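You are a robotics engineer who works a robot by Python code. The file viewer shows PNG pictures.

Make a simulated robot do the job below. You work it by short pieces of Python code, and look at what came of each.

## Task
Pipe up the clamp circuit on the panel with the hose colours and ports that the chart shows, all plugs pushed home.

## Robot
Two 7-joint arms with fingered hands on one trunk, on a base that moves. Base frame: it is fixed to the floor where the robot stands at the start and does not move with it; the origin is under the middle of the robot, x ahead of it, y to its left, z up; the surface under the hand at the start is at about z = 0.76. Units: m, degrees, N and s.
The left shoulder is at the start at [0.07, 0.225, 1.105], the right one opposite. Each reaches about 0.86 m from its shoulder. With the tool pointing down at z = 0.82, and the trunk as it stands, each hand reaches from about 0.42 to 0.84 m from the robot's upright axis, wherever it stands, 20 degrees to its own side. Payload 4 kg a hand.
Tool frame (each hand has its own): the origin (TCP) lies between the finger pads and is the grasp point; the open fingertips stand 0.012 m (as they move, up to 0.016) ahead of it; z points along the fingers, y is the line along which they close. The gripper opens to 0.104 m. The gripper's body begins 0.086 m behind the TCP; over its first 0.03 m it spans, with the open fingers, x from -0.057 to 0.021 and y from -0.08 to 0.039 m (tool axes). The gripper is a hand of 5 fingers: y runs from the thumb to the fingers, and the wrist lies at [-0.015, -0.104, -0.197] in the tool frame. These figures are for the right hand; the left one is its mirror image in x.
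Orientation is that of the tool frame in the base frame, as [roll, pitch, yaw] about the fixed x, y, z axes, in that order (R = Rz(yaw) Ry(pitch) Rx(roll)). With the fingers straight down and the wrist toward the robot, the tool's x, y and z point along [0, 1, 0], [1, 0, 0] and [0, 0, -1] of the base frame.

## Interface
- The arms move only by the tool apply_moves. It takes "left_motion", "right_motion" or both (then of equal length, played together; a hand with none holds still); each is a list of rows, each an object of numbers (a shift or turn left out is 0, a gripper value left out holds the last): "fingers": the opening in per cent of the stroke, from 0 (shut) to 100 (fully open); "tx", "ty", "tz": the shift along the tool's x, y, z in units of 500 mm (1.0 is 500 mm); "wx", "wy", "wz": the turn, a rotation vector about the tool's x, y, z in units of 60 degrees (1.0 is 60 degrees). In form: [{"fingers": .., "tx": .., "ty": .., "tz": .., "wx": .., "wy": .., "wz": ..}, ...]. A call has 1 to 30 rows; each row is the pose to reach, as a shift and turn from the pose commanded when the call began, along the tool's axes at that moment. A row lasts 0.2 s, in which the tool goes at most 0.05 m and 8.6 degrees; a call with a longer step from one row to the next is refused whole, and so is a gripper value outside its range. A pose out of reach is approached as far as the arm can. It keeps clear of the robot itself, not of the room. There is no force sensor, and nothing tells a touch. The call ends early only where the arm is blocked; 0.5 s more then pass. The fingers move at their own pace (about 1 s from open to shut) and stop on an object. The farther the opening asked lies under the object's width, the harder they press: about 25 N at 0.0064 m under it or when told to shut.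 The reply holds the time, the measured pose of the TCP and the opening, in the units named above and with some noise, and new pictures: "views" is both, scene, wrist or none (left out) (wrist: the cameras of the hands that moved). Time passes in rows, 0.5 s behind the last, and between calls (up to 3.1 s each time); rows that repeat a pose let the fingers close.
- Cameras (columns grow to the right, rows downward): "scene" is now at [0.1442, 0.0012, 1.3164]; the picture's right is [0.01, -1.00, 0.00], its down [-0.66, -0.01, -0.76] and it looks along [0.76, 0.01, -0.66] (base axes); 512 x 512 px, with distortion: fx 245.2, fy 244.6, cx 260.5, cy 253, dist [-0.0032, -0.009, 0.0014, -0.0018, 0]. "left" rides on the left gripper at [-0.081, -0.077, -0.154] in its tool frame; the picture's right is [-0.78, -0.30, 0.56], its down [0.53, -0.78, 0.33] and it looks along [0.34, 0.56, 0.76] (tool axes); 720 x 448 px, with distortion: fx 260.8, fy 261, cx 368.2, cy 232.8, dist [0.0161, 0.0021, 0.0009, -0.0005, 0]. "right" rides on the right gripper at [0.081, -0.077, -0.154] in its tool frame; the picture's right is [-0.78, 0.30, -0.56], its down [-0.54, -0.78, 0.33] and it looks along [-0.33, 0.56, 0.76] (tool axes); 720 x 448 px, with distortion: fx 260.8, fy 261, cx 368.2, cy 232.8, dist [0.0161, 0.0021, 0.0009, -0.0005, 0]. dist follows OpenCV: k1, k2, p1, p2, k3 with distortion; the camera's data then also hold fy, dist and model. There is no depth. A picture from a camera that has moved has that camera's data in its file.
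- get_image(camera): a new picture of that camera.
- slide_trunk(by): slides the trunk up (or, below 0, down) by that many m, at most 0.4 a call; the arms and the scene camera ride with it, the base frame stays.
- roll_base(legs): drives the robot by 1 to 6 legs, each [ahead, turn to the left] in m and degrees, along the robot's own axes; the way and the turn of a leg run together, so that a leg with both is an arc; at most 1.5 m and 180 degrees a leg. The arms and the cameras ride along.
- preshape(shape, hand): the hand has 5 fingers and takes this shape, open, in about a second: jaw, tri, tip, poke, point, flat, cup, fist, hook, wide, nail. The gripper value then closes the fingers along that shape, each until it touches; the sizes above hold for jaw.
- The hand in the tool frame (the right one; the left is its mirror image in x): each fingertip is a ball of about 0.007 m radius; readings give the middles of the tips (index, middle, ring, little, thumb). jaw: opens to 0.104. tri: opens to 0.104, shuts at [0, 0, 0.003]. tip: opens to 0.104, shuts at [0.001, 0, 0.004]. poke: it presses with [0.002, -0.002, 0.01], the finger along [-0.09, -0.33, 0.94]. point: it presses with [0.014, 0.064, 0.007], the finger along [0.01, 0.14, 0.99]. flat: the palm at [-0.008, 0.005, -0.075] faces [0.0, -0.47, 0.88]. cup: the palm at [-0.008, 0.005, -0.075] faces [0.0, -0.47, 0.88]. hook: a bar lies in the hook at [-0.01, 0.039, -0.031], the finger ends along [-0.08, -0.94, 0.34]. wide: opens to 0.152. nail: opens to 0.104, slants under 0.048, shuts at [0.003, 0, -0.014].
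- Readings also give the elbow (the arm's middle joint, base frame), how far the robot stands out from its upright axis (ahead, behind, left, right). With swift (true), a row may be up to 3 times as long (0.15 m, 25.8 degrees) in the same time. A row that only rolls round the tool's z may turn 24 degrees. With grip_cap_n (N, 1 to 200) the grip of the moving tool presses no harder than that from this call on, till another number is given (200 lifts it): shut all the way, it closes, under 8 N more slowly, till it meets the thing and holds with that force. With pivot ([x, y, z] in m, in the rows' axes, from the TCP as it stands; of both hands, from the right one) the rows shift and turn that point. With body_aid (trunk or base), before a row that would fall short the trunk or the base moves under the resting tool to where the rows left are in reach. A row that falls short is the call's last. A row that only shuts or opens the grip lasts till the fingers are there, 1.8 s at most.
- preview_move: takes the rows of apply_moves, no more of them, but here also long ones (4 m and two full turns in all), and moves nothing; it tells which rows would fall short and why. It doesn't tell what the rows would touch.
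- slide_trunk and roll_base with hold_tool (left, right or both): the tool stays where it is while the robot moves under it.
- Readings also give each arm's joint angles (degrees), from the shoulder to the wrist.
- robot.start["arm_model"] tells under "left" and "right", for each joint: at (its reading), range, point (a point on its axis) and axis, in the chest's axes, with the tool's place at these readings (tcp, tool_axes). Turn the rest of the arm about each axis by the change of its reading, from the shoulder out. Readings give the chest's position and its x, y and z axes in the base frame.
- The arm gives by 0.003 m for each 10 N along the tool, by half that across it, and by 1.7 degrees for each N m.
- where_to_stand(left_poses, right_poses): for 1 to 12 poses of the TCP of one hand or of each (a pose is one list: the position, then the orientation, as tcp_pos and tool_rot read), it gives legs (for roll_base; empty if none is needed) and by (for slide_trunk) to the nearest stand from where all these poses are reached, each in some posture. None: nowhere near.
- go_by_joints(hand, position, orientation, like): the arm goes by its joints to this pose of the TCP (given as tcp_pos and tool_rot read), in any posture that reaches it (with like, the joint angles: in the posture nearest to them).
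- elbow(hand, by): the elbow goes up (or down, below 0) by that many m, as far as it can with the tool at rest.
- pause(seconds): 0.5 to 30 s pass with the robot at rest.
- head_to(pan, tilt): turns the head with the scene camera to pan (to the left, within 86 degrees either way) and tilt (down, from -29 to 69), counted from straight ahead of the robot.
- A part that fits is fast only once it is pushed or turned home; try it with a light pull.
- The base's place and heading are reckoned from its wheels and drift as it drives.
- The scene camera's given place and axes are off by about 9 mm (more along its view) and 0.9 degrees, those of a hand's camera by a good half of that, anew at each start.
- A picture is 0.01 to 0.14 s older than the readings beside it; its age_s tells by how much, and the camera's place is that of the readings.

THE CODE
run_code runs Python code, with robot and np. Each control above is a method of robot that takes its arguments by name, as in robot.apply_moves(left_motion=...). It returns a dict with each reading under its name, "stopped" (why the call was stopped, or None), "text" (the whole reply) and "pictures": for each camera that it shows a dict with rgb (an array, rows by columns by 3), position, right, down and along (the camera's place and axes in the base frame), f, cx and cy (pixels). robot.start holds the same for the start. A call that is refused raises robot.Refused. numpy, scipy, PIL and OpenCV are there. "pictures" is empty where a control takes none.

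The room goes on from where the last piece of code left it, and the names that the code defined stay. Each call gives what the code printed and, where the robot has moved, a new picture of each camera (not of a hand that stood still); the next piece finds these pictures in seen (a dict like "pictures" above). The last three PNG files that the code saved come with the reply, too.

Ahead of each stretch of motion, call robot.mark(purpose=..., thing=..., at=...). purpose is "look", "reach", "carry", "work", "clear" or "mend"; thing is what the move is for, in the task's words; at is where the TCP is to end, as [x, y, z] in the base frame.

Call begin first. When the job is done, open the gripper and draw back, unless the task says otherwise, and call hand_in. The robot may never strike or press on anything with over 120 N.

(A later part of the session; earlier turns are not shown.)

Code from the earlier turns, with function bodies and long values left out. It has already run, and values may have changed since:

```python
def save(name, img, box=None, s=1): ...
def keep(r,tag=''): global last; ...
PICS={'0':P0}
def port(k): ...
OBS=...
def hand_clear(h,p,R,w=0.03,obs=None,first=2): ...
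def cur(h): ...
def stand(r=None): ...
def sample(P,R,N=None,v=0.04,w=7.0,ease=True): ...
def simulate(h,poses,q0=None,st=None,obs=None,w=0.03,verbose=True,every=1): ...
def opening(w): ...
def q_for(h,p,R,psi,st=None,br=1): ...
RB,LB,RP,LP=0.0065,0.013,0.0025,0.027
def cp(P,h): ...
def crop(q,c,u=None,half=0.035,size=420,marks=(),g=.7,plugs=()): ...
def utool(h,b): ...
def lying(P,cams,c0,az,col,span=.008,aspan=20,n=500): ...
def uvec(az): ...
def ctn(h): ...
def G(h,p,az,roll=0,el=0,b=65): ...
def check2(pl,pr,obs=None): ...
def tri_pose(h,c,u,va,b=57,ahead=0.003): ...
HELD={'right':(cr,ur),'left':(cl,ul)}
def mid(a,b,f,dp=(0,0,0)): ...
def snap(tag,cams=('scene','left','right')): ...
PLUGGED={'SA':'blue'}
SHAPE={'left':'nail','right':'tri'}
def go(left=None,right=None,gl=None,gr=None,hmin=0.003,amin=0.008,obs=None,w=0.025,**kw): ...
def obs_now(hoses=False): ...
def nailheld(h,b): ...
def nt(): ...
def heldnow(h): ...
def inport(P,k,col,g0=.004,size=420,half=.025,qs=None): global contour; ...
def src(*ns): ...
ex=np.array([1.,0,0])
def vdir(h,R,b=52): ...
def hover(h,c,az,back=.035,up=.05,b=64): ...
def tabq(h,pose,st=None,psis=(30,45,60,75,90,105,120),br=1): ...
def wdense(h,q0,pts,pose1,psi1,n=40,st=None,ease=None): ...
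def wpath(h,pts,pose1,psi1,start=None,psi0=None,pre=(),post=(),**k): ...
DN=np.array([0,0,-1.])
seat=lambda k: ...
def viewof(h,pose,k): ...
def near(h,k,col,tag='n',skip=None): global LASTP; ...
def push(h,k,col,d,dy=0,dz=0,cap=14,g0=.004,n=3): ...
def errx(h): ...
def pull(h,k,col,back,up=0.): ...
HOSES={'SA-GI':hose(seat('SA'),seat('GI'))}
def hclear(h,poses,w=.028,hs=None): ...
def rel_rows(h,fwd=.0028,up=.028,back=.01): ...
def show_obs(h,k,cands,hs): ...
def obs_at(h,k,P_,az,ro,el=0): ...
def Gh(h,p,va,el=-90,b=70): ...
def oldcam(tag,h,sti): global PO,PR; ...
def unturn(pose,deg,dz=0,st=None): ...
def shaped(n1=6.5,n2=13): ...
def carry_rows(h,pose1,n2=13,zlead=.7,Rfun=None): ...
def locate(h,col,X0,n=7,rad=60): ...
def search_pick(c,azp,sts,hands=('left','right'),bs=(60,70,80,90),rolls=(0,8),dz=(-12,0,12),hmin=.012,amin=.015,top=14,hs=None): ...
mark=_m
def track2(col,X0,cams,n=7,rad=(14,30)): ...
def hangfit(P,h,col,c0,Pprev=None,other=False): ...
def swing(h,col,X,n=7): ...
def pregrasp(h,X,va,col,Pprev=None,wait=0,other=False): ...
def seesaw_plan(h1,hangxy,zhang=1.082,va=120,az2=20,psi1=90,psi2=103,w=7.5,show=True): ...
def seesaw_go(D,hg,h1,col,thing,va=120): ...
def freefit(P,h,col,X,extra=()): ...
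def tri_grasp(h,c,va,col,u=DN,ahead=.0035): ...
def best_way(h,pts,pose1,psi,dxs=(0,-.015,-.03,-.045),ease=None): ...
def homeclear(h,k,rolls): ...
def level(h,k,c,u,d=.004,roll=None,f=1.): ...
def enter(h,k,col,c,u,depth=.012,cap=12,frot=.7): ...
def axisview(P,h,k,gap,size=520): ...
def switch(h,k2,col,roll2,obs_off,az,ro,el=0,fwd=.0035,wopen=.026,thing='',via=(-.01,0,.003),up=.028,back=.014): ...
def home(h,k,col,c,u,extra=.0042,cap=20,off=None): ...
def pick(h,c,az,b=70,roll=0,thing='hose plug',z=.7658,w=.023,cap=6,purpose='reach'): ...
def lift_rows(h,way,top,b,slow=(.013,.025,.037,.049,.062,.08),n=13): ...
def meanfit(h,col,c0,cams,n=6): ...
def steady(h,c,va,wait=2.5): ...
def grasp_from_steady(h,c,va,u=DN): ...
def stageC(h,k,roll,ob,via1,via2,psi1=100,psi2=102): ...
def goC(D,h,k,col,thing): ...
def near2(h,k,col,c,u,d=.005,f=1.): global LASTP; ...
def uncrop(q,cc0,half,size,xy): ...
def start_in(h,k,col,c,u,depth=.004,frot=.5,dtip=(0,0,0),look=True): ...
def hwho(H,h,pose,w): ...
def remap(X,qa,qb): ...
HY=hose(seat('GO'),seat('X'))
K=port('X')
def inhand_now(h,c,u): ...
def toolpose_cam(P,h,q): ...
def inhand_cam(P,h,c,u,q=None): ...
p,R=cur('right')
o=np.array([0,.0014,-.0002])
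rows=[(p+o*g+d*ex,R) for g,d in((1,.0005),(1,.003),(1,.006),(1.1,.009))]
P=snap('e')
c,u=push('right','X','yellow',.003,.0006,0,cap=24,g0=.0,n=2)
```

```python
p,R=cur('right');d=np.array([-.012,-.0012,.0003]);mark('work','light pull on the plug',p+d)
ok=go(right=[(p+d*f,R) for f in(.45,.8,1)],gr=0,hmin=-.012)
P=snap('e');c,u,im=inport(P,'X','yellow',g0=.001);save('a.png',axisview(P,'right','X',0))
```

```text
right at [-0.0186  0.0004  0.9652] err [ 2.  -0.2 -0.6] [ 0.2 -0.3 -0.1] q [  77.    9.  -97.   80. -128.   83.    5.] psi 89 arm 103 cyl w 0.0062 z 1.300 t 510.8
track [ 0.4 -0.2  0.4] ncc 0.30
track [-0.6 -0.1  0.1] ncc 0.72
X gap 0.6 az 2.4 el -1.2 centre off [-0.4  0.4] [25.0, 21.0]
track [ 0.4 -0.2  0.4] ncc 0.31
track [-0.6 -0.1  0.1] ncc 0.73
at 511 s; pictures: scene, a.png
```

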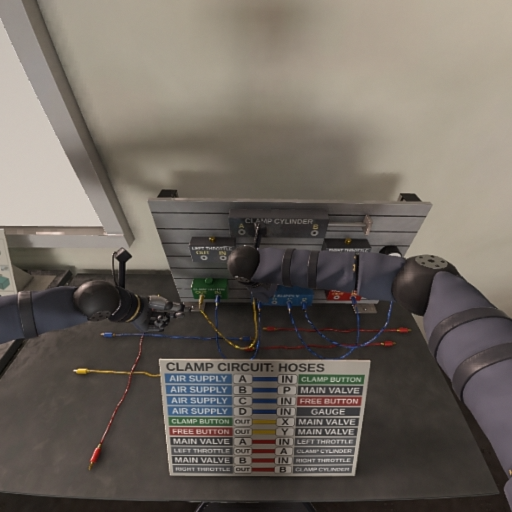

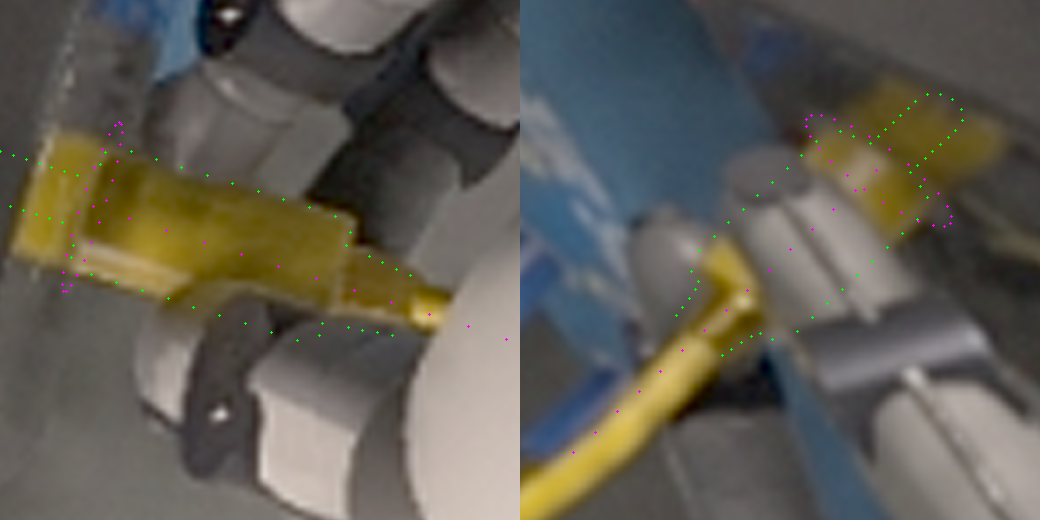

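```python
PLUGGED['X']='yellow';HOSES['GO-X']=HY
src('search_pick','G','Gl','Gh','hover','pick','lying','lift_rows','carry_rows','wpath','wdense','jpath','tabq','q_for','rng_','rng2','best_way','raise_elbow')
```

```text
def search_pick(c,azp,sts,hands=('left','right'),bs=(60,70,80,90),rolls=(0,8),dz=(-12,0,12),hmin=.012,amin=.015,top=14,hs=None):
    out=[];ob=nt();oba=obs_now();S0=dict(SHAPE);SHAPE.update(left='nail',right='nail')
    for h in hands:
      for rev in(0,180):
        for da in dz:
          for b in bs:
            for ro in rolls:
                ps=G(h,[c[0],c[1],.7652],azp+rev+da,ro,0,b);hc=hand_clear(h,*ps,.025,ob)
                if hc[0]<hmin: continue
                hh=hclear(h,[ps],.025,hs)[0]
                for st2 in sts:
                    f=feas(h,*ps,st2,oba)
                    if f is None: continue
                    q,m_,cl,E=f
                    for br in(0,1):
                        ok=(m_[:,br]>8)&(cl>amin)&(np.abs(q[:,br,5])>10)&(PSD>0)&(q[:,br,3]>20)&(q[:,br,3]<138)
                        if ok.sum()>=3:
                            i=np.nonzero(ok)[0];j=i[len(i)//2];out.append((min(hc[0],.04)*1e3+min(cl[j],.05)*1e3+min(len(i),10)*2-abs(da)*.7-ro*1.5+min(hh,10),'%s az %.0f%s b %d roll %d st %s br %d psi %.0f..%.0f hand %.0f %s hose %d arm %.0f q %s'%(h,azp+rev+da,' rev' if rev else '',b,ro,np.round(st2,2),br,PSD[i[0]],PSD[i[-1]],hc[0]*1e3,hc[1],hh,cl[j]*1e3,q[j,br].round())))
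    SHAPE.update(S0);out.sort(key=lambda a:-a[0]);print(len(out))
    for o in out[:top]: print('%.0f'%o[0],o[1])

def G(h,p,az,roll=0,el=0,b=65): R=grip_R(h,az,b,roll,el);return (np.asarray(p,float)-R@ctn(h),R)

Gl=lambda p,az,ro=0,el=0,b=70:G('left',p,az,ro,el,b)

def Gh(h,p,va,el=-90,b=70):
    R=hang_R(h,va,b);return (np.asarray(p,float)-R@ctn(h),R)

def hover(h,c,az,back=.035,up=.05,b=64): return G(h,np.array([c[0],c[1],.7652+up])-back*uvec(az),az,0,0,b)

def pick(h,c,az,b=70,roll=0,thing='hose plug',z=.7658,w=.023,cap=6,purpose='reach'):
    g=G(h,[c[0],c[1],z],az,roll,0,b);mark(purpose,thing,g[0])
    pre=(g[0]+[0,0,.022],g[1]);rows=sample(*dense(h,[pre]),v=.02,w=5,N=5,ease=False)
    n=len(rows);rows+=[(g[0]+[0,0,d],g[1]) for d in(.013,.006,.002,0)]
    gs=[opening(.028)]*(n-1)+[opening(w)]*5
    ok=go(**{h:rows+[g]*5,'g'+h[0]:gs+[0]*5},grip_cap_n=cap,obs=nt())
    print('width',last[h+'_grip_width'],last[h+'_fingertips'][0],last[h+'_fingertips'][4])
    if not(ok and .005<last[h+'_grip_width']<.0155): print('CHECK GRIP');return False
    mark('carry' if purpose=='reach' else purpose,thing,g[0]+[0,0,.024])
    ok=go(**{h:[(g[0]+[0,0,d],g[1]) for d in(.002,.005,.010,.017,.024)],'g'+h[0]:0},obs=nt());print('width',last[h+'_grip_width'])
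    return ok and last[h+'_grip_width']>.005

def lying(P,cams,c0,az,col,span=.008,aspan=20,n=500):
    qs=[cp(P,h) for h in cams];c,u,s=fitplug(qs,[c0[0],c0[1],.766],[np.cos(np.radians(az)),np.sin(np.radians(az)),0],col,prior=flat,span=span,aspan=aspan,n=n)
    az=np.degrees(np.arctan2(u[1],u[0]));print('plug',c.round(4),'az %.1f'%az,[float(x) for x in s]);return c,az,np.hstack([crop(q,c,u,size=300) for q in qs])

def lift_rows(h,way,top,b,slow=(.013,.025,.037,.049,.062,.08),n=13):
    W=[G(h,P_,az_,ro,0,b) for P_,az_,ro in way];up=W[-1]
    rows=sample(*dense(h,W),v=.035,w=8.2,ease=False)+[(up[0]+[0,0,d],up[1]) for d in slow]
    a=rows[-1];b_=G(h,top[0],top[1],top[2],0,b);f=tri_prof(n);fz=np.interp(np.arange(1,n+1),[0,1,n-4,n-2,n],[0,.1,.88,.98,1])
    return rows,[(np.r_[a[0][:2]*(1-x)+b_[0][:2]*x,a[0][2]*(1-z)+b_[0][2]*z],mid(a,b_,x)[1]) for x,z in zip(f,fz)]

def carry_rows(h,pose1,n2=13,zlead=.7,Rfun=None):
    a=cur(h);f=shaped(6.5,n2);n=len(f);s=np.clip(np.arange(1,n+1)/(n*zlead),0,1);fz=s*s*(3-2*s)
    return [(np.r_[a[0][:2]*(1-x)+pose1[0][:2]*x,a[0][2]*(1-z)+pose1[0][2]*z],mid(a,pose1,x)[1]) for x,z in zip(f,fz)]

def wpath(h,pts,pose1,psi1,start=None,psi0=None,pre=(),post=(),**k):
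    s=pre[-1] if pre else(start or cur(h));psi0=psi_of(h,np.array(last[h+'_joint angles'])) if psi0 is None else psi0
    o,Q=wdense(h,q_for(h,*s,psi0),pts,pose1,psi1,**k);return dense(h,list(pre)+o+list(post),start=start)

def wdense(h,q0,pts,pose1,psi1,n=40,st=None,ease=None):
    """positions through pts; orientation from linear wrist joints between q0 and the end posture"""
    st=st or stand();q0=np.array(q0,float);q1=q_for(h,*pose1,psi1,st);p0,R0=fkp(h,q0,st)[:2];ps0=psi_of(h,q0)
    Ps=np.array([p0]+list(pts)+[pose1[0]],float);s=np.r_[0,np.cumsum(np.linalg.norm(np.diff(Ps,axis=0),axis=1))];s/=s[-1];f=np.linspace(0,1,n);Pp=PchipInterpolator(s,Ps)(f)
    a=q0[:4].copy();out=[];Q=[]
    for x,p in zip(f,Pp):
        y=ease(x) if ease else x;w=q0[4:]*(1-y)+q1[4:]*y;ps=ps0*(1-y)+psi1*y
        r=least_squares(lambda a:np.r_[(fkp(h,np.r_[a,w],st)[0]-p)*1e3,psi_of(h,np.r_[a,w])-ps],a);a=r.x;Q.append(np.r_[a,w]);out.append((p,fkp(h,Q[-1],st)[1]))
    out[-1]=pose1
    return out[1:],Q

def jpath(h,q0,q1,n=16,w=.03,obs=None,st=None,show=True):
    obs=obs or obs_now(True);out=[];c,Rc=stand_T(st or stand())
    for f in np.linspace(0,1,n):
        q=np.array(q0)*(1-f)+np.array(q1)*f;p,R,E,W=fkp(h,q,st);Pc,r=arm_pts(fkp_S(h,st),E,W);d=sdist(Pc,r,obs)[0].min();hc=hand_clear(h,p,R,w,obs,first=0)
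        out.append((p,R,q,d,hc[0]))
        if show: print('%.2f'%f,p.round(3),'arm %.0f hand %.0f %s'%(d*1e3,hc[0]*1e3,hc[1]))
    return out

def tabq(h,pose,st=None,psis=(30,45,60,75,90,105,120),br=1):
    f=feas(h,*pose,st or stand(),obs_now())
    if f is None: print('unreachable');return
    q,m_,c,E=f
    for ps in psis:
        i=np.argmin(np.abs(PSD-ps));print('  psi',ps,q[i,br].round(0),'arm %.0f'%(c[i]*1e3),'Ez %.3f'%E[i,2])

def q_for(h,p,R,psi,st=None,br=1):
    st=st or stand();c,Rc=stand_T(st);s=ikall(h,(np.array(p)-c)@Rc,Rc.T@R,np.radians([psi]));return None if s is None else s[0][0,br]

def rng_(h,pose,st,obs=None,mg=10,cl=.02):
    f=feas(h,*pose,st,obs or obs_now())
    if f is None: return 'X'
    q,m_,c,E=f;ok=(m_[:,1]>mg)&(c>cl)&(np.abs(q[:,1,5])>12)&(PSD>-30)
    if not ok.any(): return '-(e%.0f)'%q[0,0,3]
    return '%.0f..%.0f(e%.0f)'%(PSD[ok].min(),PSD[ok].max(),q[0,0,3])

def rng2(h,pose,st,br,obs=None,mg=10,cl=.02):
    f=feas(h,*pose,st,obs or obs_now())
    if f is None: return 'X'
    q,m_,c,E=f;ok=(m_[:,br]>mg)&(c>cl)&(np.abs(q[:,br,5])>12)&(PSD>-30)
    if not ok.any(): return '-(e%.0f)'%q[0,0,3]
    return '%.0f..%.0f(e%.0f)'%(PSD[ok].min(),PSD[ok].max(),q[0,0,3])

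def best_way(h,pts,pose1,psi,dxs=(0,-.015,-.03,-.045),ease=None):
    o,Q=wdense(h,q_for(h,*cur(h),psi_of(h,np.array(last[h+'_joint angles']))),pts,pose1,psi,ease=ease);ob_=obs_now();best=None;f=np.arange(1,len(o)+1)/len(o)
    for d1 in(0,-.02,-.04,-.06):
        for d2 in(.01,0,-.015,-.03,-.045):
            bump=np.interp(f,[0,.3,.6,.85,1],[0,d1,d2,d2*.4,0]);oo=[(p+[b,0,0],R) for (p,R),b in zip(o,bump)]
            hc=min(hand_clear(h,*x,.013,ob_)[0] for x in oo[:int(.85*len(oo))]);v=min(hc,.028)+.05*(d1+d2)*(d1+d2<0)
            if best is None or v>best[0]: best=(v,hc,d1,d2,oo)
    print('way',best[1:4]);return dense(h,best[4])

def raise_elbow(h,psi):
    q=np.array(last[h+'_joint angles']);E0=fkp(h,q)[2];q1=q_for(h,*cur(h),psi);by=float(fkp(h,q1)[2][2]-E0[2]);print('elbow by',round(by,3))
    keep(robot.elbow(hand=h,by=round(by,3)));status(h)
at 511 s; pictures: none, as the robot has not moved
```

```python
print({k:v for k,v in last.items() if k not in('pictures','text')})
print({k:(np.round(v[0],3).tolist(),np.round(v[1],3).tolist()) if isinstance(v,(tuple,list)) else v for k,v in OBS.items()})
st=stand();sts=[(st[0],st[1],hd,z) for hd in(0,15,25,35,45,55) for z in(1.2,1.3,1.38)]
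search_pick([-.067,.465],90,sts,dz=(0,),rolls=(0,),top=25)
```

```text
{'stopped': None, 'time': 510.8, 'left_tcp_pos': [0.6333, 0.1389, 0.9682], 'left_tool_rot': [-125.3, 24.4, 166.5], 'left_grip_width': 0.0296, 'left_shape': 'tri', 'left_fingertips': [[-0.0079, 0.0212, 0.0044], [0.0085, 0.0216, 0.0048], [0.0252, -0.0073, -0.0553], [0.0354, -0.008, -0.0619], [0.0003, -0.0221, 0.0021]], 'left_joint angles': [75.2, 64.8, -102.1, 114.2, -119.9, 41.7, -31.6], 'left_elbow': [0.4368, 0.5212, 1.2552], 'right_tcp_pos': [0.6808, -0.0561, 0.9648], 'right_tool_rot': [-146.0, -25.9, -31.2], 'right_grip_width': 0.0062, 'right_shape': 'tri', 'right_fingertips': [[0.0093, 0.0102, 0.0041], [-0.0104, 0.0096, 0.0028], [-0.0256, -0.0044, -0.0646], [-0.0368, -0.0063, -0.0699], [0.001, -0.0095, 0.0026]], 'right_joint angles': [76.6, 8.6, -97.2, 80.3, -127.8, 82.9, 4.6], 'right_elbow': [0.3976, -0.2648, 1.2216], "right joints allow a turn about the tool's z of": [240.0, -70.0], 'trunk travel left (down, up)': [-0.797, 0.143], 'robot x, y, heading': [0.0882, 0.0795, -15.0], 'stands out': [0.629, 0.27, 0.587, 0.32], 'chest position': [0.0901, 0.0809, 1.3004], 'chest axes': [[0.9653, -0.2612, -0.0008], [0.2612, 0.9653, -0.0001], [0.0008, -0.0001, 1.0]], 'head pan, tilt': [0.0, 42.1]}
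{'table': ([-0.13, 0.715, 0.74], [0.33, 1.285, 0.02]), 'wall': ([0.308, 0.0, 1.5], [0.093, 3.0, 1.5]), 'sill': ([0.23, 1.72, 1.935], [0.07, 1.28, 1.065]), 'panel': ([0.051, -0.094, 0.982], [0.009, 0.349, 0.223]), 'chartbase': ([-0.321, -0.036, 0.763], [0.096, 0.21, 0.003]), 'chart': ([-0.34, -0.036, 0.895], [0.005, 0.212, 0.152]), 'gus1': ([-0.315, 0.088, 0.81], [0.045, 0.003, 0.05]), 'gus2': ([-0.315, -0.162, 0.81], [0.045, 0.004, 0.05]), 'cyl': ([0.022, -0.124, 1.151], [0.022, 0.176, 0.029]), 'lt': ([0.022, 0.104, 1.068], [0.022, 0.056, 0.036]), 'rt': ([0.022, -0.258, 1.068], [0.022, 0.057, 0.036]), 'mv': ([0.022, -0.096, 0.976], [0.022, 0.124, 0.029]), 'gb': ([0.022, 0.134, 0.899], [0.022, 0.054, 0.037]), 'sup': ([0.022, -0.096, 0.861], [0.022, 0.1, 0.029]), 'fb': ([0.022, -0.296, 0.899], [0.022, 0.054, 0.037]), 'ga': ([0.022, -0.391, 1.016], [0.022, 0.037, 0.059]), 'foot1': ([0.079, 0.213, 0.764], [0.079, 0.041, 0.004]), 'foot2': ([0.079, -0.402, 0.764], [0.079, 0.041, 0.004]), 'other': ([0.045, 0.98, 0.92], [0.145, 0.22, 0.16]), 'post1': ([0.076, 0.208, 0.982], [0.02, 0.022, 0.223]), 'post2': ([0.076, -0.397, 0.982], [0.02, 0.022, 0.223]), 'gs00': ([-0.282, 0.092, 0.78], [0.048, 0.003, 0.02]), 'gs01': ([-0.29, 0.092, 0.82], [0.04, 0.003, 0.02]), 'gs02': ([-0.298, 0.092, 0.86], [0.032, 0.003, 0.02]), 'gs03': ([-0.306, 0.092, 0.9], [0.024, 0.003, 0.02]), 'gs10': ([-0.282, -0.162, 0.78], [0.048, 0.003, 0.02]), 'gs11': ([-0.29, -0.162, 0.82], [0.04, 0.003, 0.02]), 'gs12': ([-0.298, -0.162, 0.86], [0.032, 0.003, 0.02]), 'gs13': ([-0.306, -0.162, 0.9], [0.024, 0.003, 0.02])}
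40
120 left az 270 rev b 60 roll 0 st [-0.62 -0.02  0.    1.2 ] br 0 psi 4..144 hand 162 other hose 305 arm 126 q [ 24.  48. -16.  48.  98. -55. -32.]
120 left az 270 rev b 60 roll 0 st [-0.62 -0.02  0.    1.2 ] br 1 psi 4..144 hand 162 other hose 305 arm 129 q [ 29.  54. -34.  48. -66.  49. 146.]
120 left az 270 rev b 60 roll 0 st [-0.62 -0.02 15.    1.2 ] br 0 psi 4..104 hand 162 other hose 305 arm 129 q [ 52.  29. -41.  23. 102. -56. -42.]
120 left az 270 rev b 60 roll 0 st [-0.62 -0.02 15.    1.2 ] br 1 psi 4..144 hand 162 other hose 305 arm 130 q [ 56.  31. -62.  23. -58.  53. 136.]
120 left az 270 rev b 70 roll 0 st [-0.62 -0.02  0.    1.2 ] br 0 psi 4..116 hand 182 sill hose 276 arm 141 q [ 20.  49. -13.  59.  84. -51. -23.]
120 left az 270 rev b 70 roll 0 st [-0.62 -0.02  0.    1.2 ] br 1 psi 4..140 hand 182 sill hose 276 arm 143 q [ 23.  54. -26.  59. -86.  44. 157.]
120 left az 270 rev b 70 roll 0 st [-0.62 -0.02  0.    1.3 ] br 0 psi 4..156 hand 182 sill hose 276 arm 149 q [ 31.  40. -28.  29. 104. -44. -50.]
120 left az 270 rev b 70 roll 0 st [-0.62 -0.02  0.    1.3 ] br 1 psi 4..156 hand 182 sill hose 276 arm 151 q [ 34.  43. -45.  29. -59.  40. 128.]
120 left az 270 rev b 70 roll 0 st [-0.62 -0.02 15.    1.2 ] br 0 psi 4..116 hand 182 sill hose 276 arm 143 q [ 47.  34. -43.  41.  89. -49. -29.]
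120 left az 270 rev b 70 roll 0 st [-0.62 -0.02 15.    1.2 ] br 1 psi 4..140 hand 182 sill hose 276 arm 144 q [ 51.  37. -57.  41. -79.  44. 151.]
120 left az 270 rev b 80 roll 0 st [-0.62 -0.02  0.    1.2 ] br 0 psi 4..128 hand 182 sill hose 247 arm 152 q [ 19.  53. -21.  68.  74. -44. -12.]
120 left az 270 rev b 80 roll 0 st [-0.62 -0.02  0.    1.2 ] br 1 psi 4..136 hand 182 sill hose 247 arm 146 q [  16.   38.    5.   68. -124.   58.  160.]
120 left az 270 rev b 80 roll 0 st [-0.62 -0.02  0.    1.3 ] br 0 psi 4..152 hand 182 sill hose 247 arm 159 q [ 25.  43. -29.  45.  87. -34. -33.]
120 left az 270 rev b 80 roll 0 st [-0.62 -0.02  0.    1.3 ] br 1 psi 4..152 hand 182 sill hose 247 arm 161 q [ 29.  47. -43.  45. -81.  30. 146.]
120 left az 270 rev b 80 roll 0 st [-0.62 -0.02 15.    1.2 ] br 0 psi 4..128 hand 182 sill hose 247 arm 153 q [ 47.  38. -52.  52.  79. -42. -16.]
120 left az 270 rev b 80 roll 0 st [-0.62 -0.02 15.    1.2 ] br 1 psi 4..136 hand 182 sill hose 247 arm 151 q [  42.   34.  -38.   52. -110.   47.  162.]
120 left az 270 rev b 80 roll 0 st [-0.62 -0.02 25.    1.2 ] br 0 psi 4..124 hand 182 sill hose 247 arm 155 q [ 57.  20. -59.  33.  84. -42. -27.]
120 left az 270 rev b 80 roll 0 st [-0.62 -0.02 25.    1.2 ] br 1 psi 4..136 hand 182 sill hose 247 arm 155 q [ 59.  21. -68.  33. -88.  40. 153.]
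120 left az 270 rev b 90 roll 0 st [-0.62 -0.02  0.    1.2 ] br 0 psi 4..124 hand 182 sill hose 219 arm 156 q [ 16.  51. -17.  74.  55. -46.  -2.]
120 left az 270 rev b 90 roll 0 st [-0.62 -0.02  0.    1.2 ] br 1 psi 4..124 hand 182 sill hose 219 arm 131 q [  14.   32.   10.   74. -141.   60.  161.]
120 left az 270 rev b 90 roll 0 st [-0.62 -0.02  0.    1.3 ] br 0 psi 4..112 hand 182 sill hose 219 arm 163 q [ 19.  41. -20.  54.  59. -34. -18.]
120 left az 270 rev b 90 roll 0 st [-0.62 -0.02  0.    1.3 ] br 1 psi 4..64 hand 182 sill hose 219 arm 159 q [  17.   30.    2.   54. -134.   43.  151.]
120 left az 270 rev b 90 roll 0 st [-0.62 -0.02 15.    1.2 ] br 0 psi 4..128 hand 182 sill hose 219 arm 158 q [ 45.  39. -53.  60.  60. -41.  -3.]
120 left az 270 rev b 90 roll 0 st [-0.62 -0.02 15.    1.3 ] br 0 psi 4..128 hand 182 sill hose 219 arm 166 q [ 45.  27. -56.  33.  76. -28. -26.]
120 left az 270 rev b 90 roll 0 st [-0.62 -0.02 15.    1.3 ] br 1 psi 4..144 hand 182 sill hose 219 arm 166 q [ 48.  28. -64.  33. -97.  26. 155.]
at 511 s; pictures: none, as the robot has not moved
```

```python
print(LIM if 'LIM' in globals() else None)
S0=dict(SHAPE);SHAPE['left']='nail'
for b in(72,80):
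    print('pick b',b);tabq('left',G('left',[-.067,.465,.7655],270,0,0,b),psis=(45,75,100))
for z,el,va in((.85,-45,255),(.92,-75,230),(1.0,-90,200),(1.2,-90,170),(1.2,-90,140),(1.53,-90,150),(1.53,-90,120)):
    P_=[-.09,.45,z] if z<1.3 else [-.17,.12,z]
    ps=G('left',P_,va,0,el,80);print(z,el,va,hand_clear('left',*ps,.013,obs_now(),first=0));tabq('left',ps,psis=(45,75,100,120))
SHAPE.update(S0)
```

```text
None
pick b 72
  psi 45 [ 27.  36.  -6.  33. -99.  48. 133.] arm 150 Ez 1.069
  psi 75 [ 31.  44. -39.  33. -68.  38. 132.] arm 153 Ez 1.097
  psi 100 [ 39.  48. -68.  33. -39.  33. 125.] arm 155 Ez 1.121
pick b 80
  psi 45 [  21.   35.   -4.   45. -113.   43.  143.] arm 157 Ez 1.055
  psi 75 [ 27.  46. -38.  45. -86.  31. 147.] arm 160 Ez 1.095
  psi 100 [ 37.  51. -68.  45. -58.  22. 140.] arm 164 Ez 1.130
0.85 -45 255 (np.float64(0.08274574561328668), 'table', np.int64(1))
  psi 45 [   1.   34.   -2.   90. -171.   46.  165.] arm 175 Ez 1.026
  psi 75 [  10.   54.  -32.   90. -173.   43. -163.] arm 185 Ez 1.106
  psi 100 [  35.   65.  -71.   90. -175.   41. -137.] arm 188 Ez 1.176
  psi 120 [  67.   64. -115.   90. -178.   40. -114.] arm 189 Ez 1.231
0.92 -75 230 (np.float64(0.128321237314732), 'table', np.int64(22))
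  psi 45 [ -10.   31.    8.   99. -170.   23.  129.] arm 183 Ez 1.021
  psi 75 [  -8.   55.  -16.   99.  154.   27. -170.] arm 192 Ez 1.105
  psi 100 [  13.   70.  -51.   99.  143.   37. -140.] arm 196 Ez 1.178
  psi 120 [  59.   73. -108.   99.  142.   47. -121.] arm 196 Ez 1.235
1.0 -90 200 (np.float64(0.16441642378952614), 'table', np.int64(22))
  psi 45 [-12.  34.  23.  96. -77.  35.  28.] arm 210 Ez 1.032
  psi 75 [-20.  56.   6.  96. -23.  16.  -8.] arm 259 Ez 1.122
  psi 100 [-17.  73. -13.  96.  49.  21. -67.] arm 267 Ez 1.200
  psi 120 [ 39.  84. -82.  96.  76.  34. -82.] arm 273 Ez 1.261
1.2 -90 170 (np.float64(0.2129090865567959), 'panel', np.int64(2))
  psi 45 [  7.  56.  26.  88. -59.  72.  37.] arm 262 Ez 1.125
  psi 75 [-14.  76.  21.  88. -28.  56.  18.] arm 266 Ez 1.223
  psi 100 [232.  86. 116.  88.   1.  52.  -2.] arm 270 Ez 1.309
  psi 120 [174.  75. 159.  88.  26.  55. -19.] arm 273 Ez 1.376
1.2 -90 140 (np.float64(0.1469287270848138), 'other', np.int64(22))
  psi 45 [ 43.  58.  -6.  53. -48. 108.  19.] arm 189 Ez 1.185
  psi 75 [ 57.  70. -48.  53. -23.  99.   7.] arm 193 Ez 1.244
  psi 100 [  89.   73. -100.   53.   -3.   97.   -4.] arm 196 Ez 1.295
  psi 120 [ 112.   69. -140.   53.   14.   98.  -13.] arm 199 Ez 1.335
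1.53 -90 150 (np.float64(0.3653122225444724), 'wall', np.int64(4))
  psi 45 [ 91.  52. -31. 109. -66.  63.  99.] arm 264 Ez 1.321
  psi 75 [133.  65. -88. 109. -35.  42.  78.] arm 260 Ez 1.407
  psi 100 [ 170.   58. -136.  109.    2.   36.   47.] arm 246 Ez 1.482
  psi 120 [ 184.   45. -159.  109.   34.   41.   22.] arm 219 Ez 1.541
1.53 -90 120 (np.float64(0.30738639547382784), 'sill', np.int64(20))
  psi 45 [ 92.  45. -36.  88. -35.  78.  68.] arm 306 Ez 1.325
  psi 75 [121.  57. -83.  88.  -6.  70.  45.] arm 315 Ez 1.406
  psi 100 [ 149.   53. -124.   88.   17.   71.   27.] arm 288 Ez 1.477
  psi 120 [ 162.   43. -149.   88.   35.   77.   14.] arm 249 Ez 1.532
at 511 s; pictures: none, as the robot has not moved
```

```python
print([(j['range']) for j in robot.start['arm_model']['left']['joints']] if 'joints' in robot.start['arm_model']['left'] else robot.start['arm_model']['left'].keys())
SHAPE['left']='nail'
b=78;g=G('left',[-.067,.465,.79],270,0,0,b);q0=q_for('left',*g,80);print(q0.round())
def showu(h,o,Q,b,ev=4):
    for (p,R),q in list(zip(o,Q[1:]))[::ev]+[(o[-1],Q[-1])]:
        u=R@utool(h,b);v=vdir(h,R,b);y=R[:,1]
        print((p+R@ctn(h)).round(3),'u az %.0f el %.0f'%(np.degrees(np.arctan2(u[1],u[0])),np.degrees(np.arcsin(u[2]))),'y_z %.2f'%y[2],q.round(),'hand %.0f'%(1e3*hand_clear(h,p,R,.013,obs_now(),first=2)[0]))
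for va in(190,170):
    e=G('left',[-.08,.44,1.0],va,0,-90,b);o,Q=wdense('left',q0,[],e,70);showu('left',o,Q,b)
SHAPE['left']='tri'
```

```text
dict_keys(['at', 'range', 'point', 'axis', 'slides', 'tcp', 'tool_axes'])
[ 27.  50. -40.  50. -83.  32. 151.]
[-0.067  0.464  0.796] u az -93 el -1 y_z 0.03 [ 26.  51. -39.  52. -82.  32. 147.] hand 34
[-0.069  0.461  0.819] u az -102 el -6 y_z 0.13 [ 21.  53. -34.  58. -78.  32. 132.] hand 53
[-0.071  0.458  0.841] u az -110 el -13 y_z 0.21 [ 17.  55. -28.  63. -73.  32. 118.] hand 73
[-0.073  0.455  0.863] u az -117 el -22 y_z 0.28 [ 12.  56. -22.  68. -69.  32. 103.] hand 93
[-0.074  0.452  0.885] u az -123 el -31 y_z 0.31 [  7.  57. -16.  72. -65.  32.  88.] hand 113
[-0.076  0.45   0.907] u az -127 el -41 y_z 0.31 [  2.  57. -11.  76. -60.  32.  74.] hand 133
[-0.078  0.447  0.928] u az -131 el -51 y_z 0.29 [ -2.  57.  -6.  80. -56.  32.  59.] hand 154
[-0.079  0.445  0.949] u az -133 el -62 y_z 0.23 [ -6.  56.  -1.  83. -51.  32.  44.] hand 172
[-0.08   0.443  0.969] u az -135 el -73 y_z 0.15 [ -9.  55.   2.  86. -47.  32.  30.] hand 169
[-0.08   0.441  0.99 ] u az -136 el -84 y_z 0.05 [-12.  55.   5.  88. -43.  32.  15.] hand 169
[-0.08  0.44  1.  ] u az -170 el -90 y_z 0.00 [-13.  54.   7.  89. -41.  31.   8.] hand 170
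[-0.067  0.464  0.796] u az -93 el -1 y_z 0.02 [ 26.  51. -40.  51. -82.  33. 147.] hand 34
[-0.068  0.46   0.819] u az -104 el -6 y_z 0.09 [ 25.  53. -36.  55. -77.  36. 131.] hand 55
[-0.07   0.457  0.841] u az -115 el -11 y_z 0.16 [ 22.  55. -32.  58. -72.  39. 116.] hand 75
[-0.072  0.454  0.864] u az -125 el -18 y_z 0.21 [ 20.  56. -28.  62. -68.  42. 101.] hand 95
[-0.073  0.451  0.886] u az -133 el -27 y_z 0.26 [ 17.  57. -24.  65. -63.  45.  85.] hand 116
[-0.075  0.449  0.907] u az -141 el -36 y_z 0.27 [ 13.  58. -19.  67. -58.  48.  70.] hand 136
[-0.077  0.447  0.929] u az -147 el -47 y_z 0.26 [ 10.  58. -14.  69. -53.  51.  55.] hand 157
[-0.079  0.445  0.949] u az -153 el -59 y_z 0.22 [  7.  58. -10.  70. -49.  54.  39.] hand 177
[-0.08   0.443  0.97 ] u az -157 el -71 y_z 0.15 [  5.  58.  -6.  71. -44.  57.  24.] hand 178
[-0.08   0.441  0.99 ] u az -160 el -83 y_z 0.05 [  3.  57.  -4.  71. -39.  60.   8.] hand 172
[-0.08  0.44  1.  ] u az 166 el -90 y_z 0.00 [  2.  57.  -3.  71. -37.  61.   1.] hand 170
at 511 s; pictures: none, as the robot has not moved
```

```python
B4=np.array([-.067,.465])
SHAPE['left']='nail';hv=hover('left',B4,270,back=.02,up=.055,b=76);SHAPE['left']='tri'
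print(ctn('left'),hv[0],q_for('left',*hv,80).round())
dl=wpath('left',[np.array([-.13,.30,.99]),np.array([-.10,.44,.92])],hv,80)
n0,w1=rel_rows('right',.002,.03,.016)
wait=tri_pose('right',[-.20,.03,1.09],DN,-120,b=62)
dr=wpath('right',[np.array([-.10,-.03,1.06])],wait,92,pre=[w1],start=n0)
n=max(len(sample(*dl,w=8)),len(sample(*dr,w=8))+3);D={'left':sample(*dl,N=n,w=8),'right':[n0]*3+sample(*dr,N=n-3,w=8)}
check2(D['left'],D['right']);print(hclear('left',D['left']),hclear('right',D['right']))
print([int(1e3*hand_clear('right',*x,.03,obs_now())[0]) for x in D['right']],[int(1e3*hand_clear('left',*x,.03,obs_now())[0]) for x in D['left']])
```

```text
[-0.0025  0.     -0.0147] [-0.067   0.4839  0.8053] [ 28.  53. -38.  50. -79.  37. 149.]
left n 37 min mg 29 arm 143 hand 32 minq6 27 end q [ 39.  58. -66.  50. -56.  29. 143.]
right n 37 min mg 29 arm 102 hand 4 minq6 32 end q [ 76.  43. -92. 114. -47.  32.  44.]
sep 151
[82, 89, 98, 107, 115, 123, 131, 139, 147, 154, 162, 169, 177, 183, 190, 197, 202, 206, 210, 213, 217, 221, 226, 229, 233, 237, 241, 247, 253, 260, 267, 276, 284, 293, 297, 295, 294] [14, 14, 14, 12, 15, 24, 28, 33, 38, 44, 49, 55, 61, 67, 72, 77, 81, 85, 89, 94, 98, 102, 106, 111, 116, 121, 126, 131, 137, 143, 148, 152, 154, 157, 159, 162, 162]
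[4, 4, 4, 4, 11, 18, 22, 28, 30, 32, 34, 35, 36, 37, 38, 40, 43, 46, 50, 56, 62, 69, 76, 76, 72, 69, 67, 64, 62, 61, 60, 60, 60, 61, 61, 60, 60] [79, 80, 84, 88, 91, 93, 93, 93, 94, 96, 98, 102, 107, 113, 121, 131, 142, 155, 167, 172, 167, 163, 158, 153, 149, 142, 133, 125, 115, 105, 94, 82, 71, 58, 45, 36, 32]
at 511 s; pictures: none, as the robot has not moved
```

```python
n=max(len(sample(*dl,w=10.8)),len(sample(*dr,w=8))+3);print(n)
D={'left':sample(*dl,N=n,w=10.8),'right':[n0]*3+sample(*dr,N=n-3,w=8)}
mark('reach','blue hose for air supply B to main valve P',G('left',[*B4,.7655],270,0,0,78)[0])
ok=go(left=D['left'],right=D['right'],gl=opening(.03),gr=[opening(.028)]*8+[opening(.04)],hmin=-.002,grip_cap_n=6,swift=True)
if ok:
    keep(robot.preshape(shape='nail',hand='left'));SHAPE['left']='nail'
    P=snap('h');c,az,im=lying(P,('left','scene'),B4,90,'blue');save('a.png',im)
    q=cp(P,'right');save('b.png',crop(q,port('X')-[.02,0,0],half=.04,size=500,g=.55,plugs=[seat('X')]))
```

```text
28
left at [-0.067   0.4839  0.8053] err [1.9 1.  0.5] [-0.1 -0.2  0.3] q [ 52.  59. -92.  49. -30.  24. 130.] psi 117 arm 203 other w 0.0307 z 1.302 t 516.8
right at [-0.2016  0.0272  1.0947] err [ 0.3 -0.9 -0.7] [-0.1  0.1  0.1] q [ 51.  39. -62. 114. -71.  49.  59.] psi 65 arm 112 chart w 0.0397 z 1.302 t 516.8
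plug [-0.0747  0.4671  0.7661] az 87.5 [81.0, 49.0]
at 518 s; pictures: scene, right, left, a.png, b.png
```

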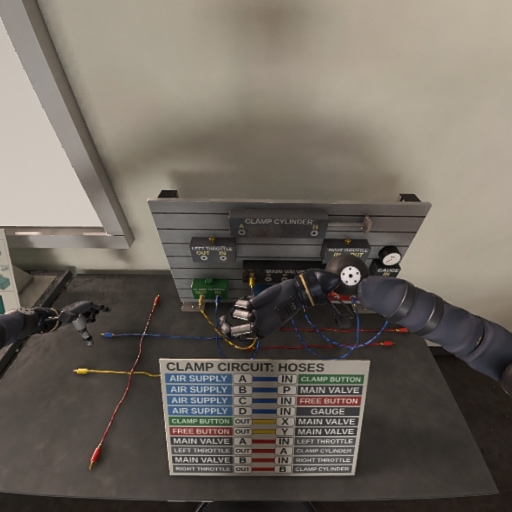

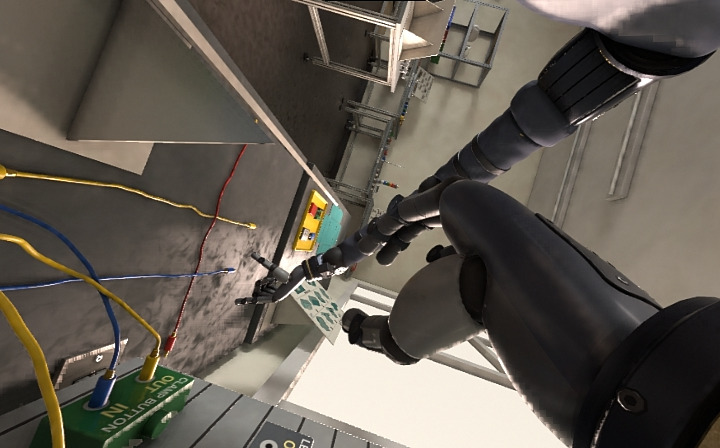

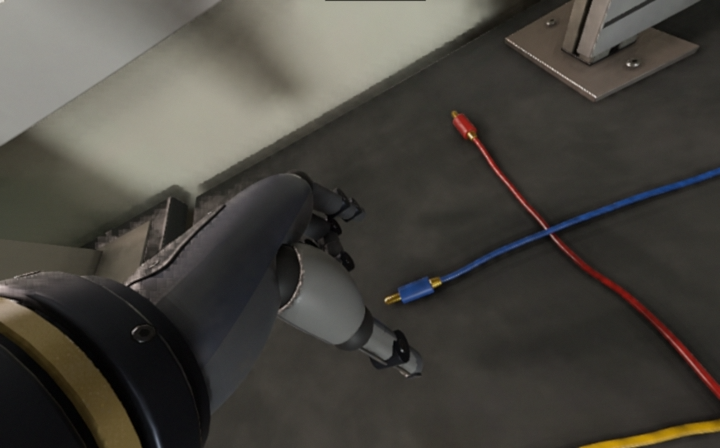

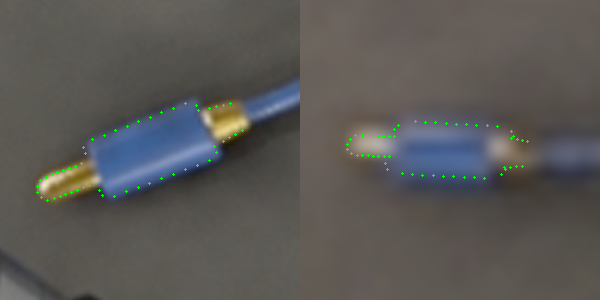

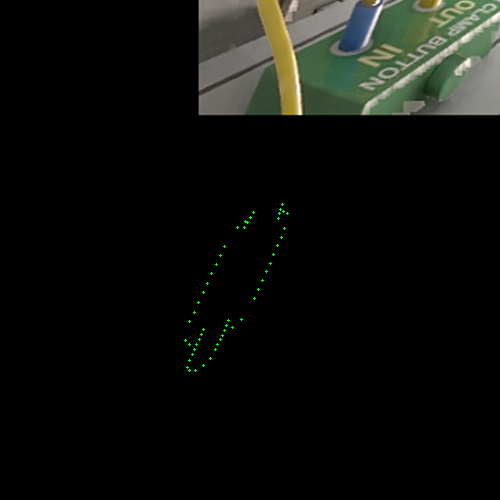

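```python
cB=c-.002*uvec(az);b=78
ok=pick('left',cB,az+180,b=b,thing='blue hose for air supply B to main valve P',z=.7654,w=.023,cap=6)
P=snap('p');HELD['left']=nailheld('left',b);cc_,uu_=heldnow('left');q=cp(P,'left');save('a.png',np.hstack([crop(q,cc_,-uu_,size=420),crop(cp(P,'right'),cc_,-uu_,size=420)]))
```

```text
left at [-0.0748  0.4645  0.7505] err [1.4 1.1 2. ] [ 0.1 -0.2  0.2] q [ 45.  52. -87.  42. -27.  23. 120.] psi 114 arm 166 table w 0.0102 z 1.302 t 521.3
width 0.0102 [-0.0045, 0.0098, -0.0144] [-0.0024, -0.013, -0.0165]
left at [-0.0748  0.4645  0.7745] err [0.8 0.5 0.7] [ 0.2 -0.2  0.1] q [ 49.  56. -91.  50. -29.  20. 126.] psi 117 arm 188 table w 0.0083 z 1.302 t 522.7
width 0.0083
at 523 s; pictures: scene, left, a.png
```

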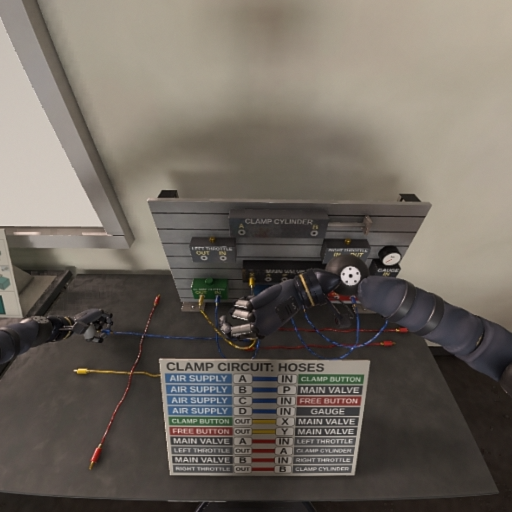

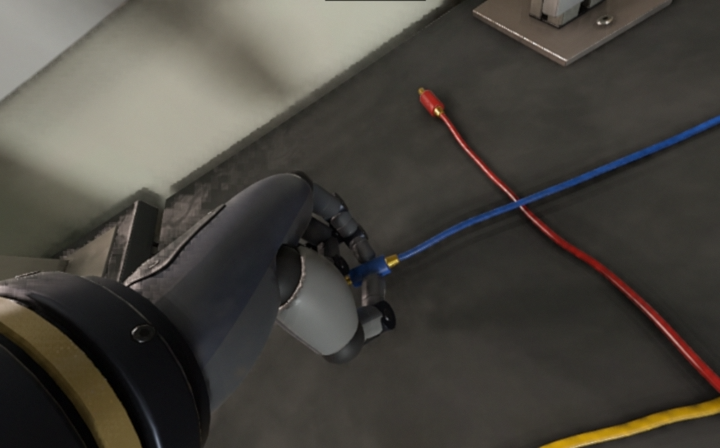

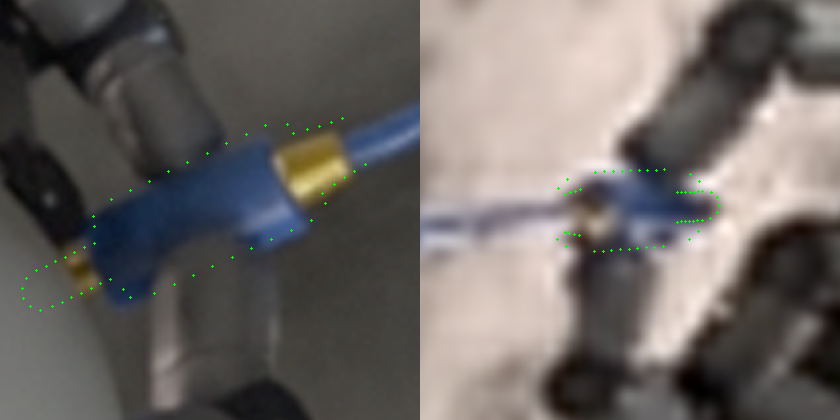

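```python
q0=np.array(last['left_joint angles'])
e=G('left',[-.085,.37,1.02],160,0,-88,b)
o,Q=wdense('left',q_for('left',*cur('left'),110),[np.array([-.076,.445,.87])],e,100);showu('left',o,Q,b)
for P_,va in(([-.085,.37,1.02],160),([-.09,.32,1.12],150),([-.09,.31,1.22],145),([-.11,.26,1.35],140),([-.15,.18,1.47],135),([-.17,.13,1.53],130)):
    ps=G('left',P_,va,0,-88,b);print(P_,va,hand_clear('left',*ps,.013,obs_now(),first=0));tabq('left',ps,psis=(80,100,120))
```

```text
[-0.075  0.464  0.796] u az -96 el -1 y_z 0.02 [ 44.  57. -81.  51. -40.  23. 128.] hand 35
[-0.077  0.459  0.824] u az -107 el -5 y_z 0.08 [ 45.  61. -79.  55. -37.  26. 113.] hand 60
[-0.079  0.453  0.85 ] u az -119 el -11 y_z 0.15 [ 45.  64. -78.  60. -33.  30.  98.] hand 84
[-0.081  0.446  0.876] u az -129 el -18 y_z 0.21 [ 45.  67. -76.  64. -29.  33.  83.] hand 108
[-0.083  0.439  0.9  ] u az -138 el -26 y_z 0.25 [ 43.  70. -73.  67. -26.  36.  68.] hand 131
[-0.085  0.429  0.924] u az -147 el -36 y_z 0.26 [ 41.  72. -69.  71. -22.  40.  53.] hand 153
[-0.086  0.419  0.947] u az -154 el -46 y_z 0.25 [ 38.  73. -65.  73. -19.  43.  38.] hand 175
[-0.087  0.407  0.969] u az -161 el -57 y_z 0.21 [ 35.  75. -61.  76. -15.  46.  23.] hand 174
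[-0.087  0.393  0.99 ] u az -167 el -69 y_z 0.15 [ 31.  75. -56.  78. -11.  49.   8.] hand 171
[-0.086  0.378  1.01 ] u az -176 el -82 y_z 0.05 [ 29.  75. -53.  79.  -8.  53.  -7.] hand 165
[-0.085  0.37   1.02 ] u az 160 el -88 y_z 0.00 [ 28.  74. -53.  79.  -6.  54. -14.] hand 161
[-0.085, 0.37, 1.02] 160 (np.float64(0.16059946191767532), 'panel', np.int64(0))
  psi 80 [  8.  64. -18.  79. -30.  58.   0.] arm 238 Ez 1.157
  psi 100 [ 28.  74. -53.  79.  -6.  54. -14.] arm 236 Ez 1.216
  psi 120 [  77.   76. -116.   79.   18.   56.  -30.] arm 234 Ez 1.271
[-0.09, 0.32, 1.12] 150 (np.float64(0.14017990952332807), 'panel', np.int64(1))
  psi 80 [ 19.  72. -23.  89. -28.  61.  11.] arm 268 Ez 1.203
  psi 100 [ 66.  80. -83.  89.  -6.  57.  -5.] arm 269 Ez 1.274
  psi 120 [ 121.   73. -152.   89.   17.   58.  -22.] arm 271 Ez 1.340
[-0.09, 0.31, 1.22] 145 (np.float64(0.1347866760937497), 'panel', np.int64(1))
  psi 80 [ 46.  77. -41.  90. -24.  66.  20.] arm 308 Ez 1.254
  psi 100 [ 118.   79. -127.   90.   -3.   62.    4.] arm 312 Ez 1.328
  psi 120 [ 145.   67. -167.   90.   18.   64.  -12.] arm 317 Ez 1.397
[-0.11, 0.26, 1.35] 140 (np.float64(0.19440025748453507), 'panel', np.int64(4))
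  psi 80 [102.  78. -85.  95. -17.  65.  32.] arm 327 Ez 1.322
  psi 100 [ 151.   71. -147.   95.    4.   64.   16.] arm 329 Ez 1.397
  psi 120 [ 163.   58. -171.   95.   23.   67.   -0.] arm 303 Ez 1.467
[-0.15, 0.18, 1.47] 135 (np.float64(0.30840867536783256), 'panel', np.int64(4))
  psi 80 [ 131.   69. -100.   97.  -11.   62.   46.] arm 325 Ez 1.390
  psi 100 [ 160.   61. -141.   97.   10.   62.   29.] arm 303 Ez 1.457
  psi 120 [ 172.   48. -164.   97.   30.   67.   13.] arm 266 Ez 1.521
[-0.17, 0.13, 1.53] 130 (np.float64(0.33758848360489924), 'sill', np.int64(20))
  psi 80 [133.  60. -95.  92.  -9.  63.  52.] arm 305 Ez 1.425
  psi 100 [ 157.   55. -129.   92.   12.   63.   35.] arm 282 Ez 1.485
  psi 120 [ 170.   44. -154.   92.   32.   69.   20.] arm 244 Ez 1.540
at 523 s; pictures: none, as the robot has not moved
```

```python
e=G('left',[-.085,.345,1.02],175,0,-88,b)
d=wpath('left',[np.array([-.076,.44,.86])],e,100,psi0=110,post=[G('left',[-.095,.275,1.12],168,0,-88,b),G('left',[-.10,.255,1.175],165,0,-88,b)])
r1=sample(*d,v=.035,w=8.2,ease=False);up=r1[-1];r1+=[(up[0]+[0,0,z],up[1]) for z in(.015,.028,.04,.052,.066,.085)]
top=G('left',[-.17,.13,1.53],140,0,-88,b);a=r1[-1];f=shaped(6.5,7);n=len(f);s=np.clip(np.arange(1,n+1)/(n*.8),0,1);fz=.35*s+.65*s*s*(3-2*s)
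r2=[(np.r_[a[0][:2]*(1-x)+top[0][:2]*x,a[0][2]*(1-z)+top[0][2]*z],mid(a,top,x)[1]) for x,z in zip(f,fz)]
print(len(r1),len(r2));o=simulate('left',r1+r2,every=3)
```

```text
27 14
0 [-0.075  0.461  0.791] q [ 49.  59. -91.  54. -26.  21. 115.] psi 116 mg 56 arm 201 hand 43 table step 10
3 [-0.076  0.447  0.841] q [ 52.  67. -92.  65. -12.  22.  82.] psi 116 mg 55 arm 229 hand 86 table step 11
6 [-0.076  0.428  0.888] q [ 56.  73. -94.  75.   2.  24.  48.] psi 116 mg 53 arm 241 hand 127 table step 11
9 [-0.075  0.404  0.935] q [ 60.  77. -97.  84.  15.  27.  15.] psi 116 mg 50 arm 259 hand 158 panel step 11
12 [-0.073  0.374  0.98 ] q [  64.   80. -102.   91.   27.   30.  -18.] psi 116 mg 45 arm 281 hand 148 panel step 11
15 [-0.071  0.335  1.029] q [  78.   81. -115.   98.   36.   33.  -46.] psi 116 mg 32 arm 264 hand 137 panel step 9
18 [-0.08   0.276  1.111] q [  82.   85. -105.  111.   14.   23.  -21.] psi 104 mg 42 arm 259 hand 129 lt step 11
21 [-0.086  0.251  1.189] q [ 100.   87. -110.  116.  -11.   23.   12.] psi 96 mg 37 arm 292 hand 136 panel step 27
24 [-0.086  0.251  1.226] q [ 150.   86. -155.  117.  -12.   24.   18.] psi 96 mg -8 arm 317 hand 139 panel step 11
27 [-0.086  0.25   1.271] q [ 157.   85. -154.  117.  -22.   27.   33.] psi 92 mg -7 arm 323 hand 152 panel step 6
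30 [-0.099  0.228  1.344] q [ 155.   82. -141.  115.  -25.   33.   46.] psi 88 mg 6 arm 318 hand 197 panel step 5
33 [-0.125  0.181  1.438] q [ 156.   72. -129.  110.  -15.   42.   50.] psi 88 mg 14 arm 304 hand 279 panel step 5
36 [-0.149  0.138  1.513] q [ 152.   64. -118.  101.   -9.   50.   53.] psi 88 mg 18 arm 288 hand 347 wall step 3
39 [-0.158  0.121  1.529] q [ 150.   61. -114.   99.   -7.   52.   53.] psi 88 mg 20 arm 283 hand 354 wall step 1
40 [-0.159  0.12   1.529] q [ 150.   61. -114.   99.   -7.   52.   53.] psi 88 mg 20 arm 283 hand 354 wall step 0
at 523 s; pictures: none, as the robot has not moved
```

```python
def liftB(va1,va2,y1=.34,y2=.26):
    e=G('left',[-.085,y1,1.02],va1,0,-88,b)
    d=wpath('left',[np.array([-.076,.44,.86])],e,100,psi0=110,post=[G('left',[-.09,y2+.02,1.12],va2+5,0,-88,b),G('left',[-.095,y2,1.175],va2,0,-88,b)])
    r1=sample(*d,v=.035,w=8.2,ease=False);up=r1[-1];r1+=[(up[0]+[0,0,z],up[1]) for z in(.015,.028,.04,.052,.066,.085)]
    top=G('left',[-.17,.13,1.53],va2+5,0,-88,b);a=r1[-1];f=shaped(6.5,7);n=len(f);s=np.clip(np.arange(1,n+1)/(n*.8),0,1);fz=.35*s+.65*s*s*(3-2*s)
    r2=[(np.r_[a[0][:2]*(1-x)+top[0][:2]*x,a[0][2]*(1-z)+top[0][2]*z],mid(a,top,x)[1]) for x,z in zip(f,fz)];return r1,r2
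r1,r2=liftB(145,120);print(len(r1),len(r2));o=simulate('left',r1+r2,every=3)
```

```text
29 14
0 [-0.075  0.461  0.791] q [ 50.  58. -91.  52. -28.  24. 117.] psi 116 mg 55 arm 203 hand 44 table step 8
3 [-0.076  0.448  0.838] q [ 56.  63. -95.  58. -21.  31.  91.] psi 116 mg 52 arm 211 hand 87 table step 9
6 [-0.076  0.431  0.881] q [ 62.  67. -99.  63. -14.  39.  66.] psi 116 mg 48 arm 208 hand 125 table step 8
9 [-0.076  0.409  0.922] q [  67.   70. -103.   67.   -8.   48.   40.] psi 116 mg 44 arm 208 hand 161 table step 8
12 [-0.075  0.383  0.961] q [  71.   71. -106.   70.   -2.   56.   16.] psi 116 mg 41 arm 210 hand 161 panel step 8
15 [-0.074  0.352  0.998] q [  72.   70. -107.   70.    3.   64.   -9.] psi 116 mg 40 arm 214 hand 160 panel step 8
18 [-0.075  0.308  1.05 ] q [  76.   67. -106.   70.    1.   75.  -19.] psi 112 mg 40 arm 225 hand 136 panel step 5
21 [-0.084  0.258  1.141] q [ 83.  66. -98.  73.  -9.  84.  -5.] psi 100 mg 31 arm 242 hand 103 panel step 5
24 [-0.088  0.247  1.202] q [ 91.  66. -98.  76.  -9.  86.   2.] psi 96 mg 29 arm 238 hand 99 panel step 3
27 [-0.088  0.247  1.24 ] q [  99.   66. -103.   76.   -6.   87.    5.] psi 96 mg 28 arm 245 hand 106 panel step 3
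30 [-0.091  0.241  1.291] q [ 110.   65. -109.   77.   -3.   87.   10.] psi 96 mg 28 arm 249 hand 132 panel step 4
33 [-0.108  0.212  1.375] q [110.  66. -94.  83.  -7.  82.  26.] psi 84 mg 33 arm 269 hand 203 panel step 6
36 [-0.137  0.161  1.467] q [116.  63. -85.  87. -10.  75.  42.] psi 76 mg 40 arm 305 hand 280 sill step 5
39 [-0.156  0.127  1.527] q [125.  58. -87.  87.  -9.  71.  50.] psi 76 mg 44 arm 316 hand 312 sill step 2
42 [-0.161  0.118  1.529] q [125.  58. -86.  89. -10.  69.  52.] psi 76 mg 45 arm 313 hand 320 sill step 0
at 523 s; pictures: none, as the robot has not moved
```

```python
mark('carry','blue hose for air supply B to main valve P',r2[-1][0])
ok=go(left=r1,gl=0,obs=nt())
P=snap('p');cc_,uu_=heldnow('left');q=cp(P,'left');save('a.png',np.hstack([crop(q,cc_,-uu_,size=420),crop(cp(P,'scene'),cc_+[0,0,-.42],half=.08,size=420),crop(cp(P,'right'),cc_+[0,0,-.42],half=.08,size=420)]))
```

```text
left at [-0.0876  0.2471  1.2589] err [-0.6  0.6  1.1] [ 0.1 -0.1 -0. ] q [ 67.  62. -50.  76. -26.  92.  24.] psi 69 arm 246 sill w 0.0080 z 1.302 t 528.9
at 529 s; pictures: scene, left, a.png
```

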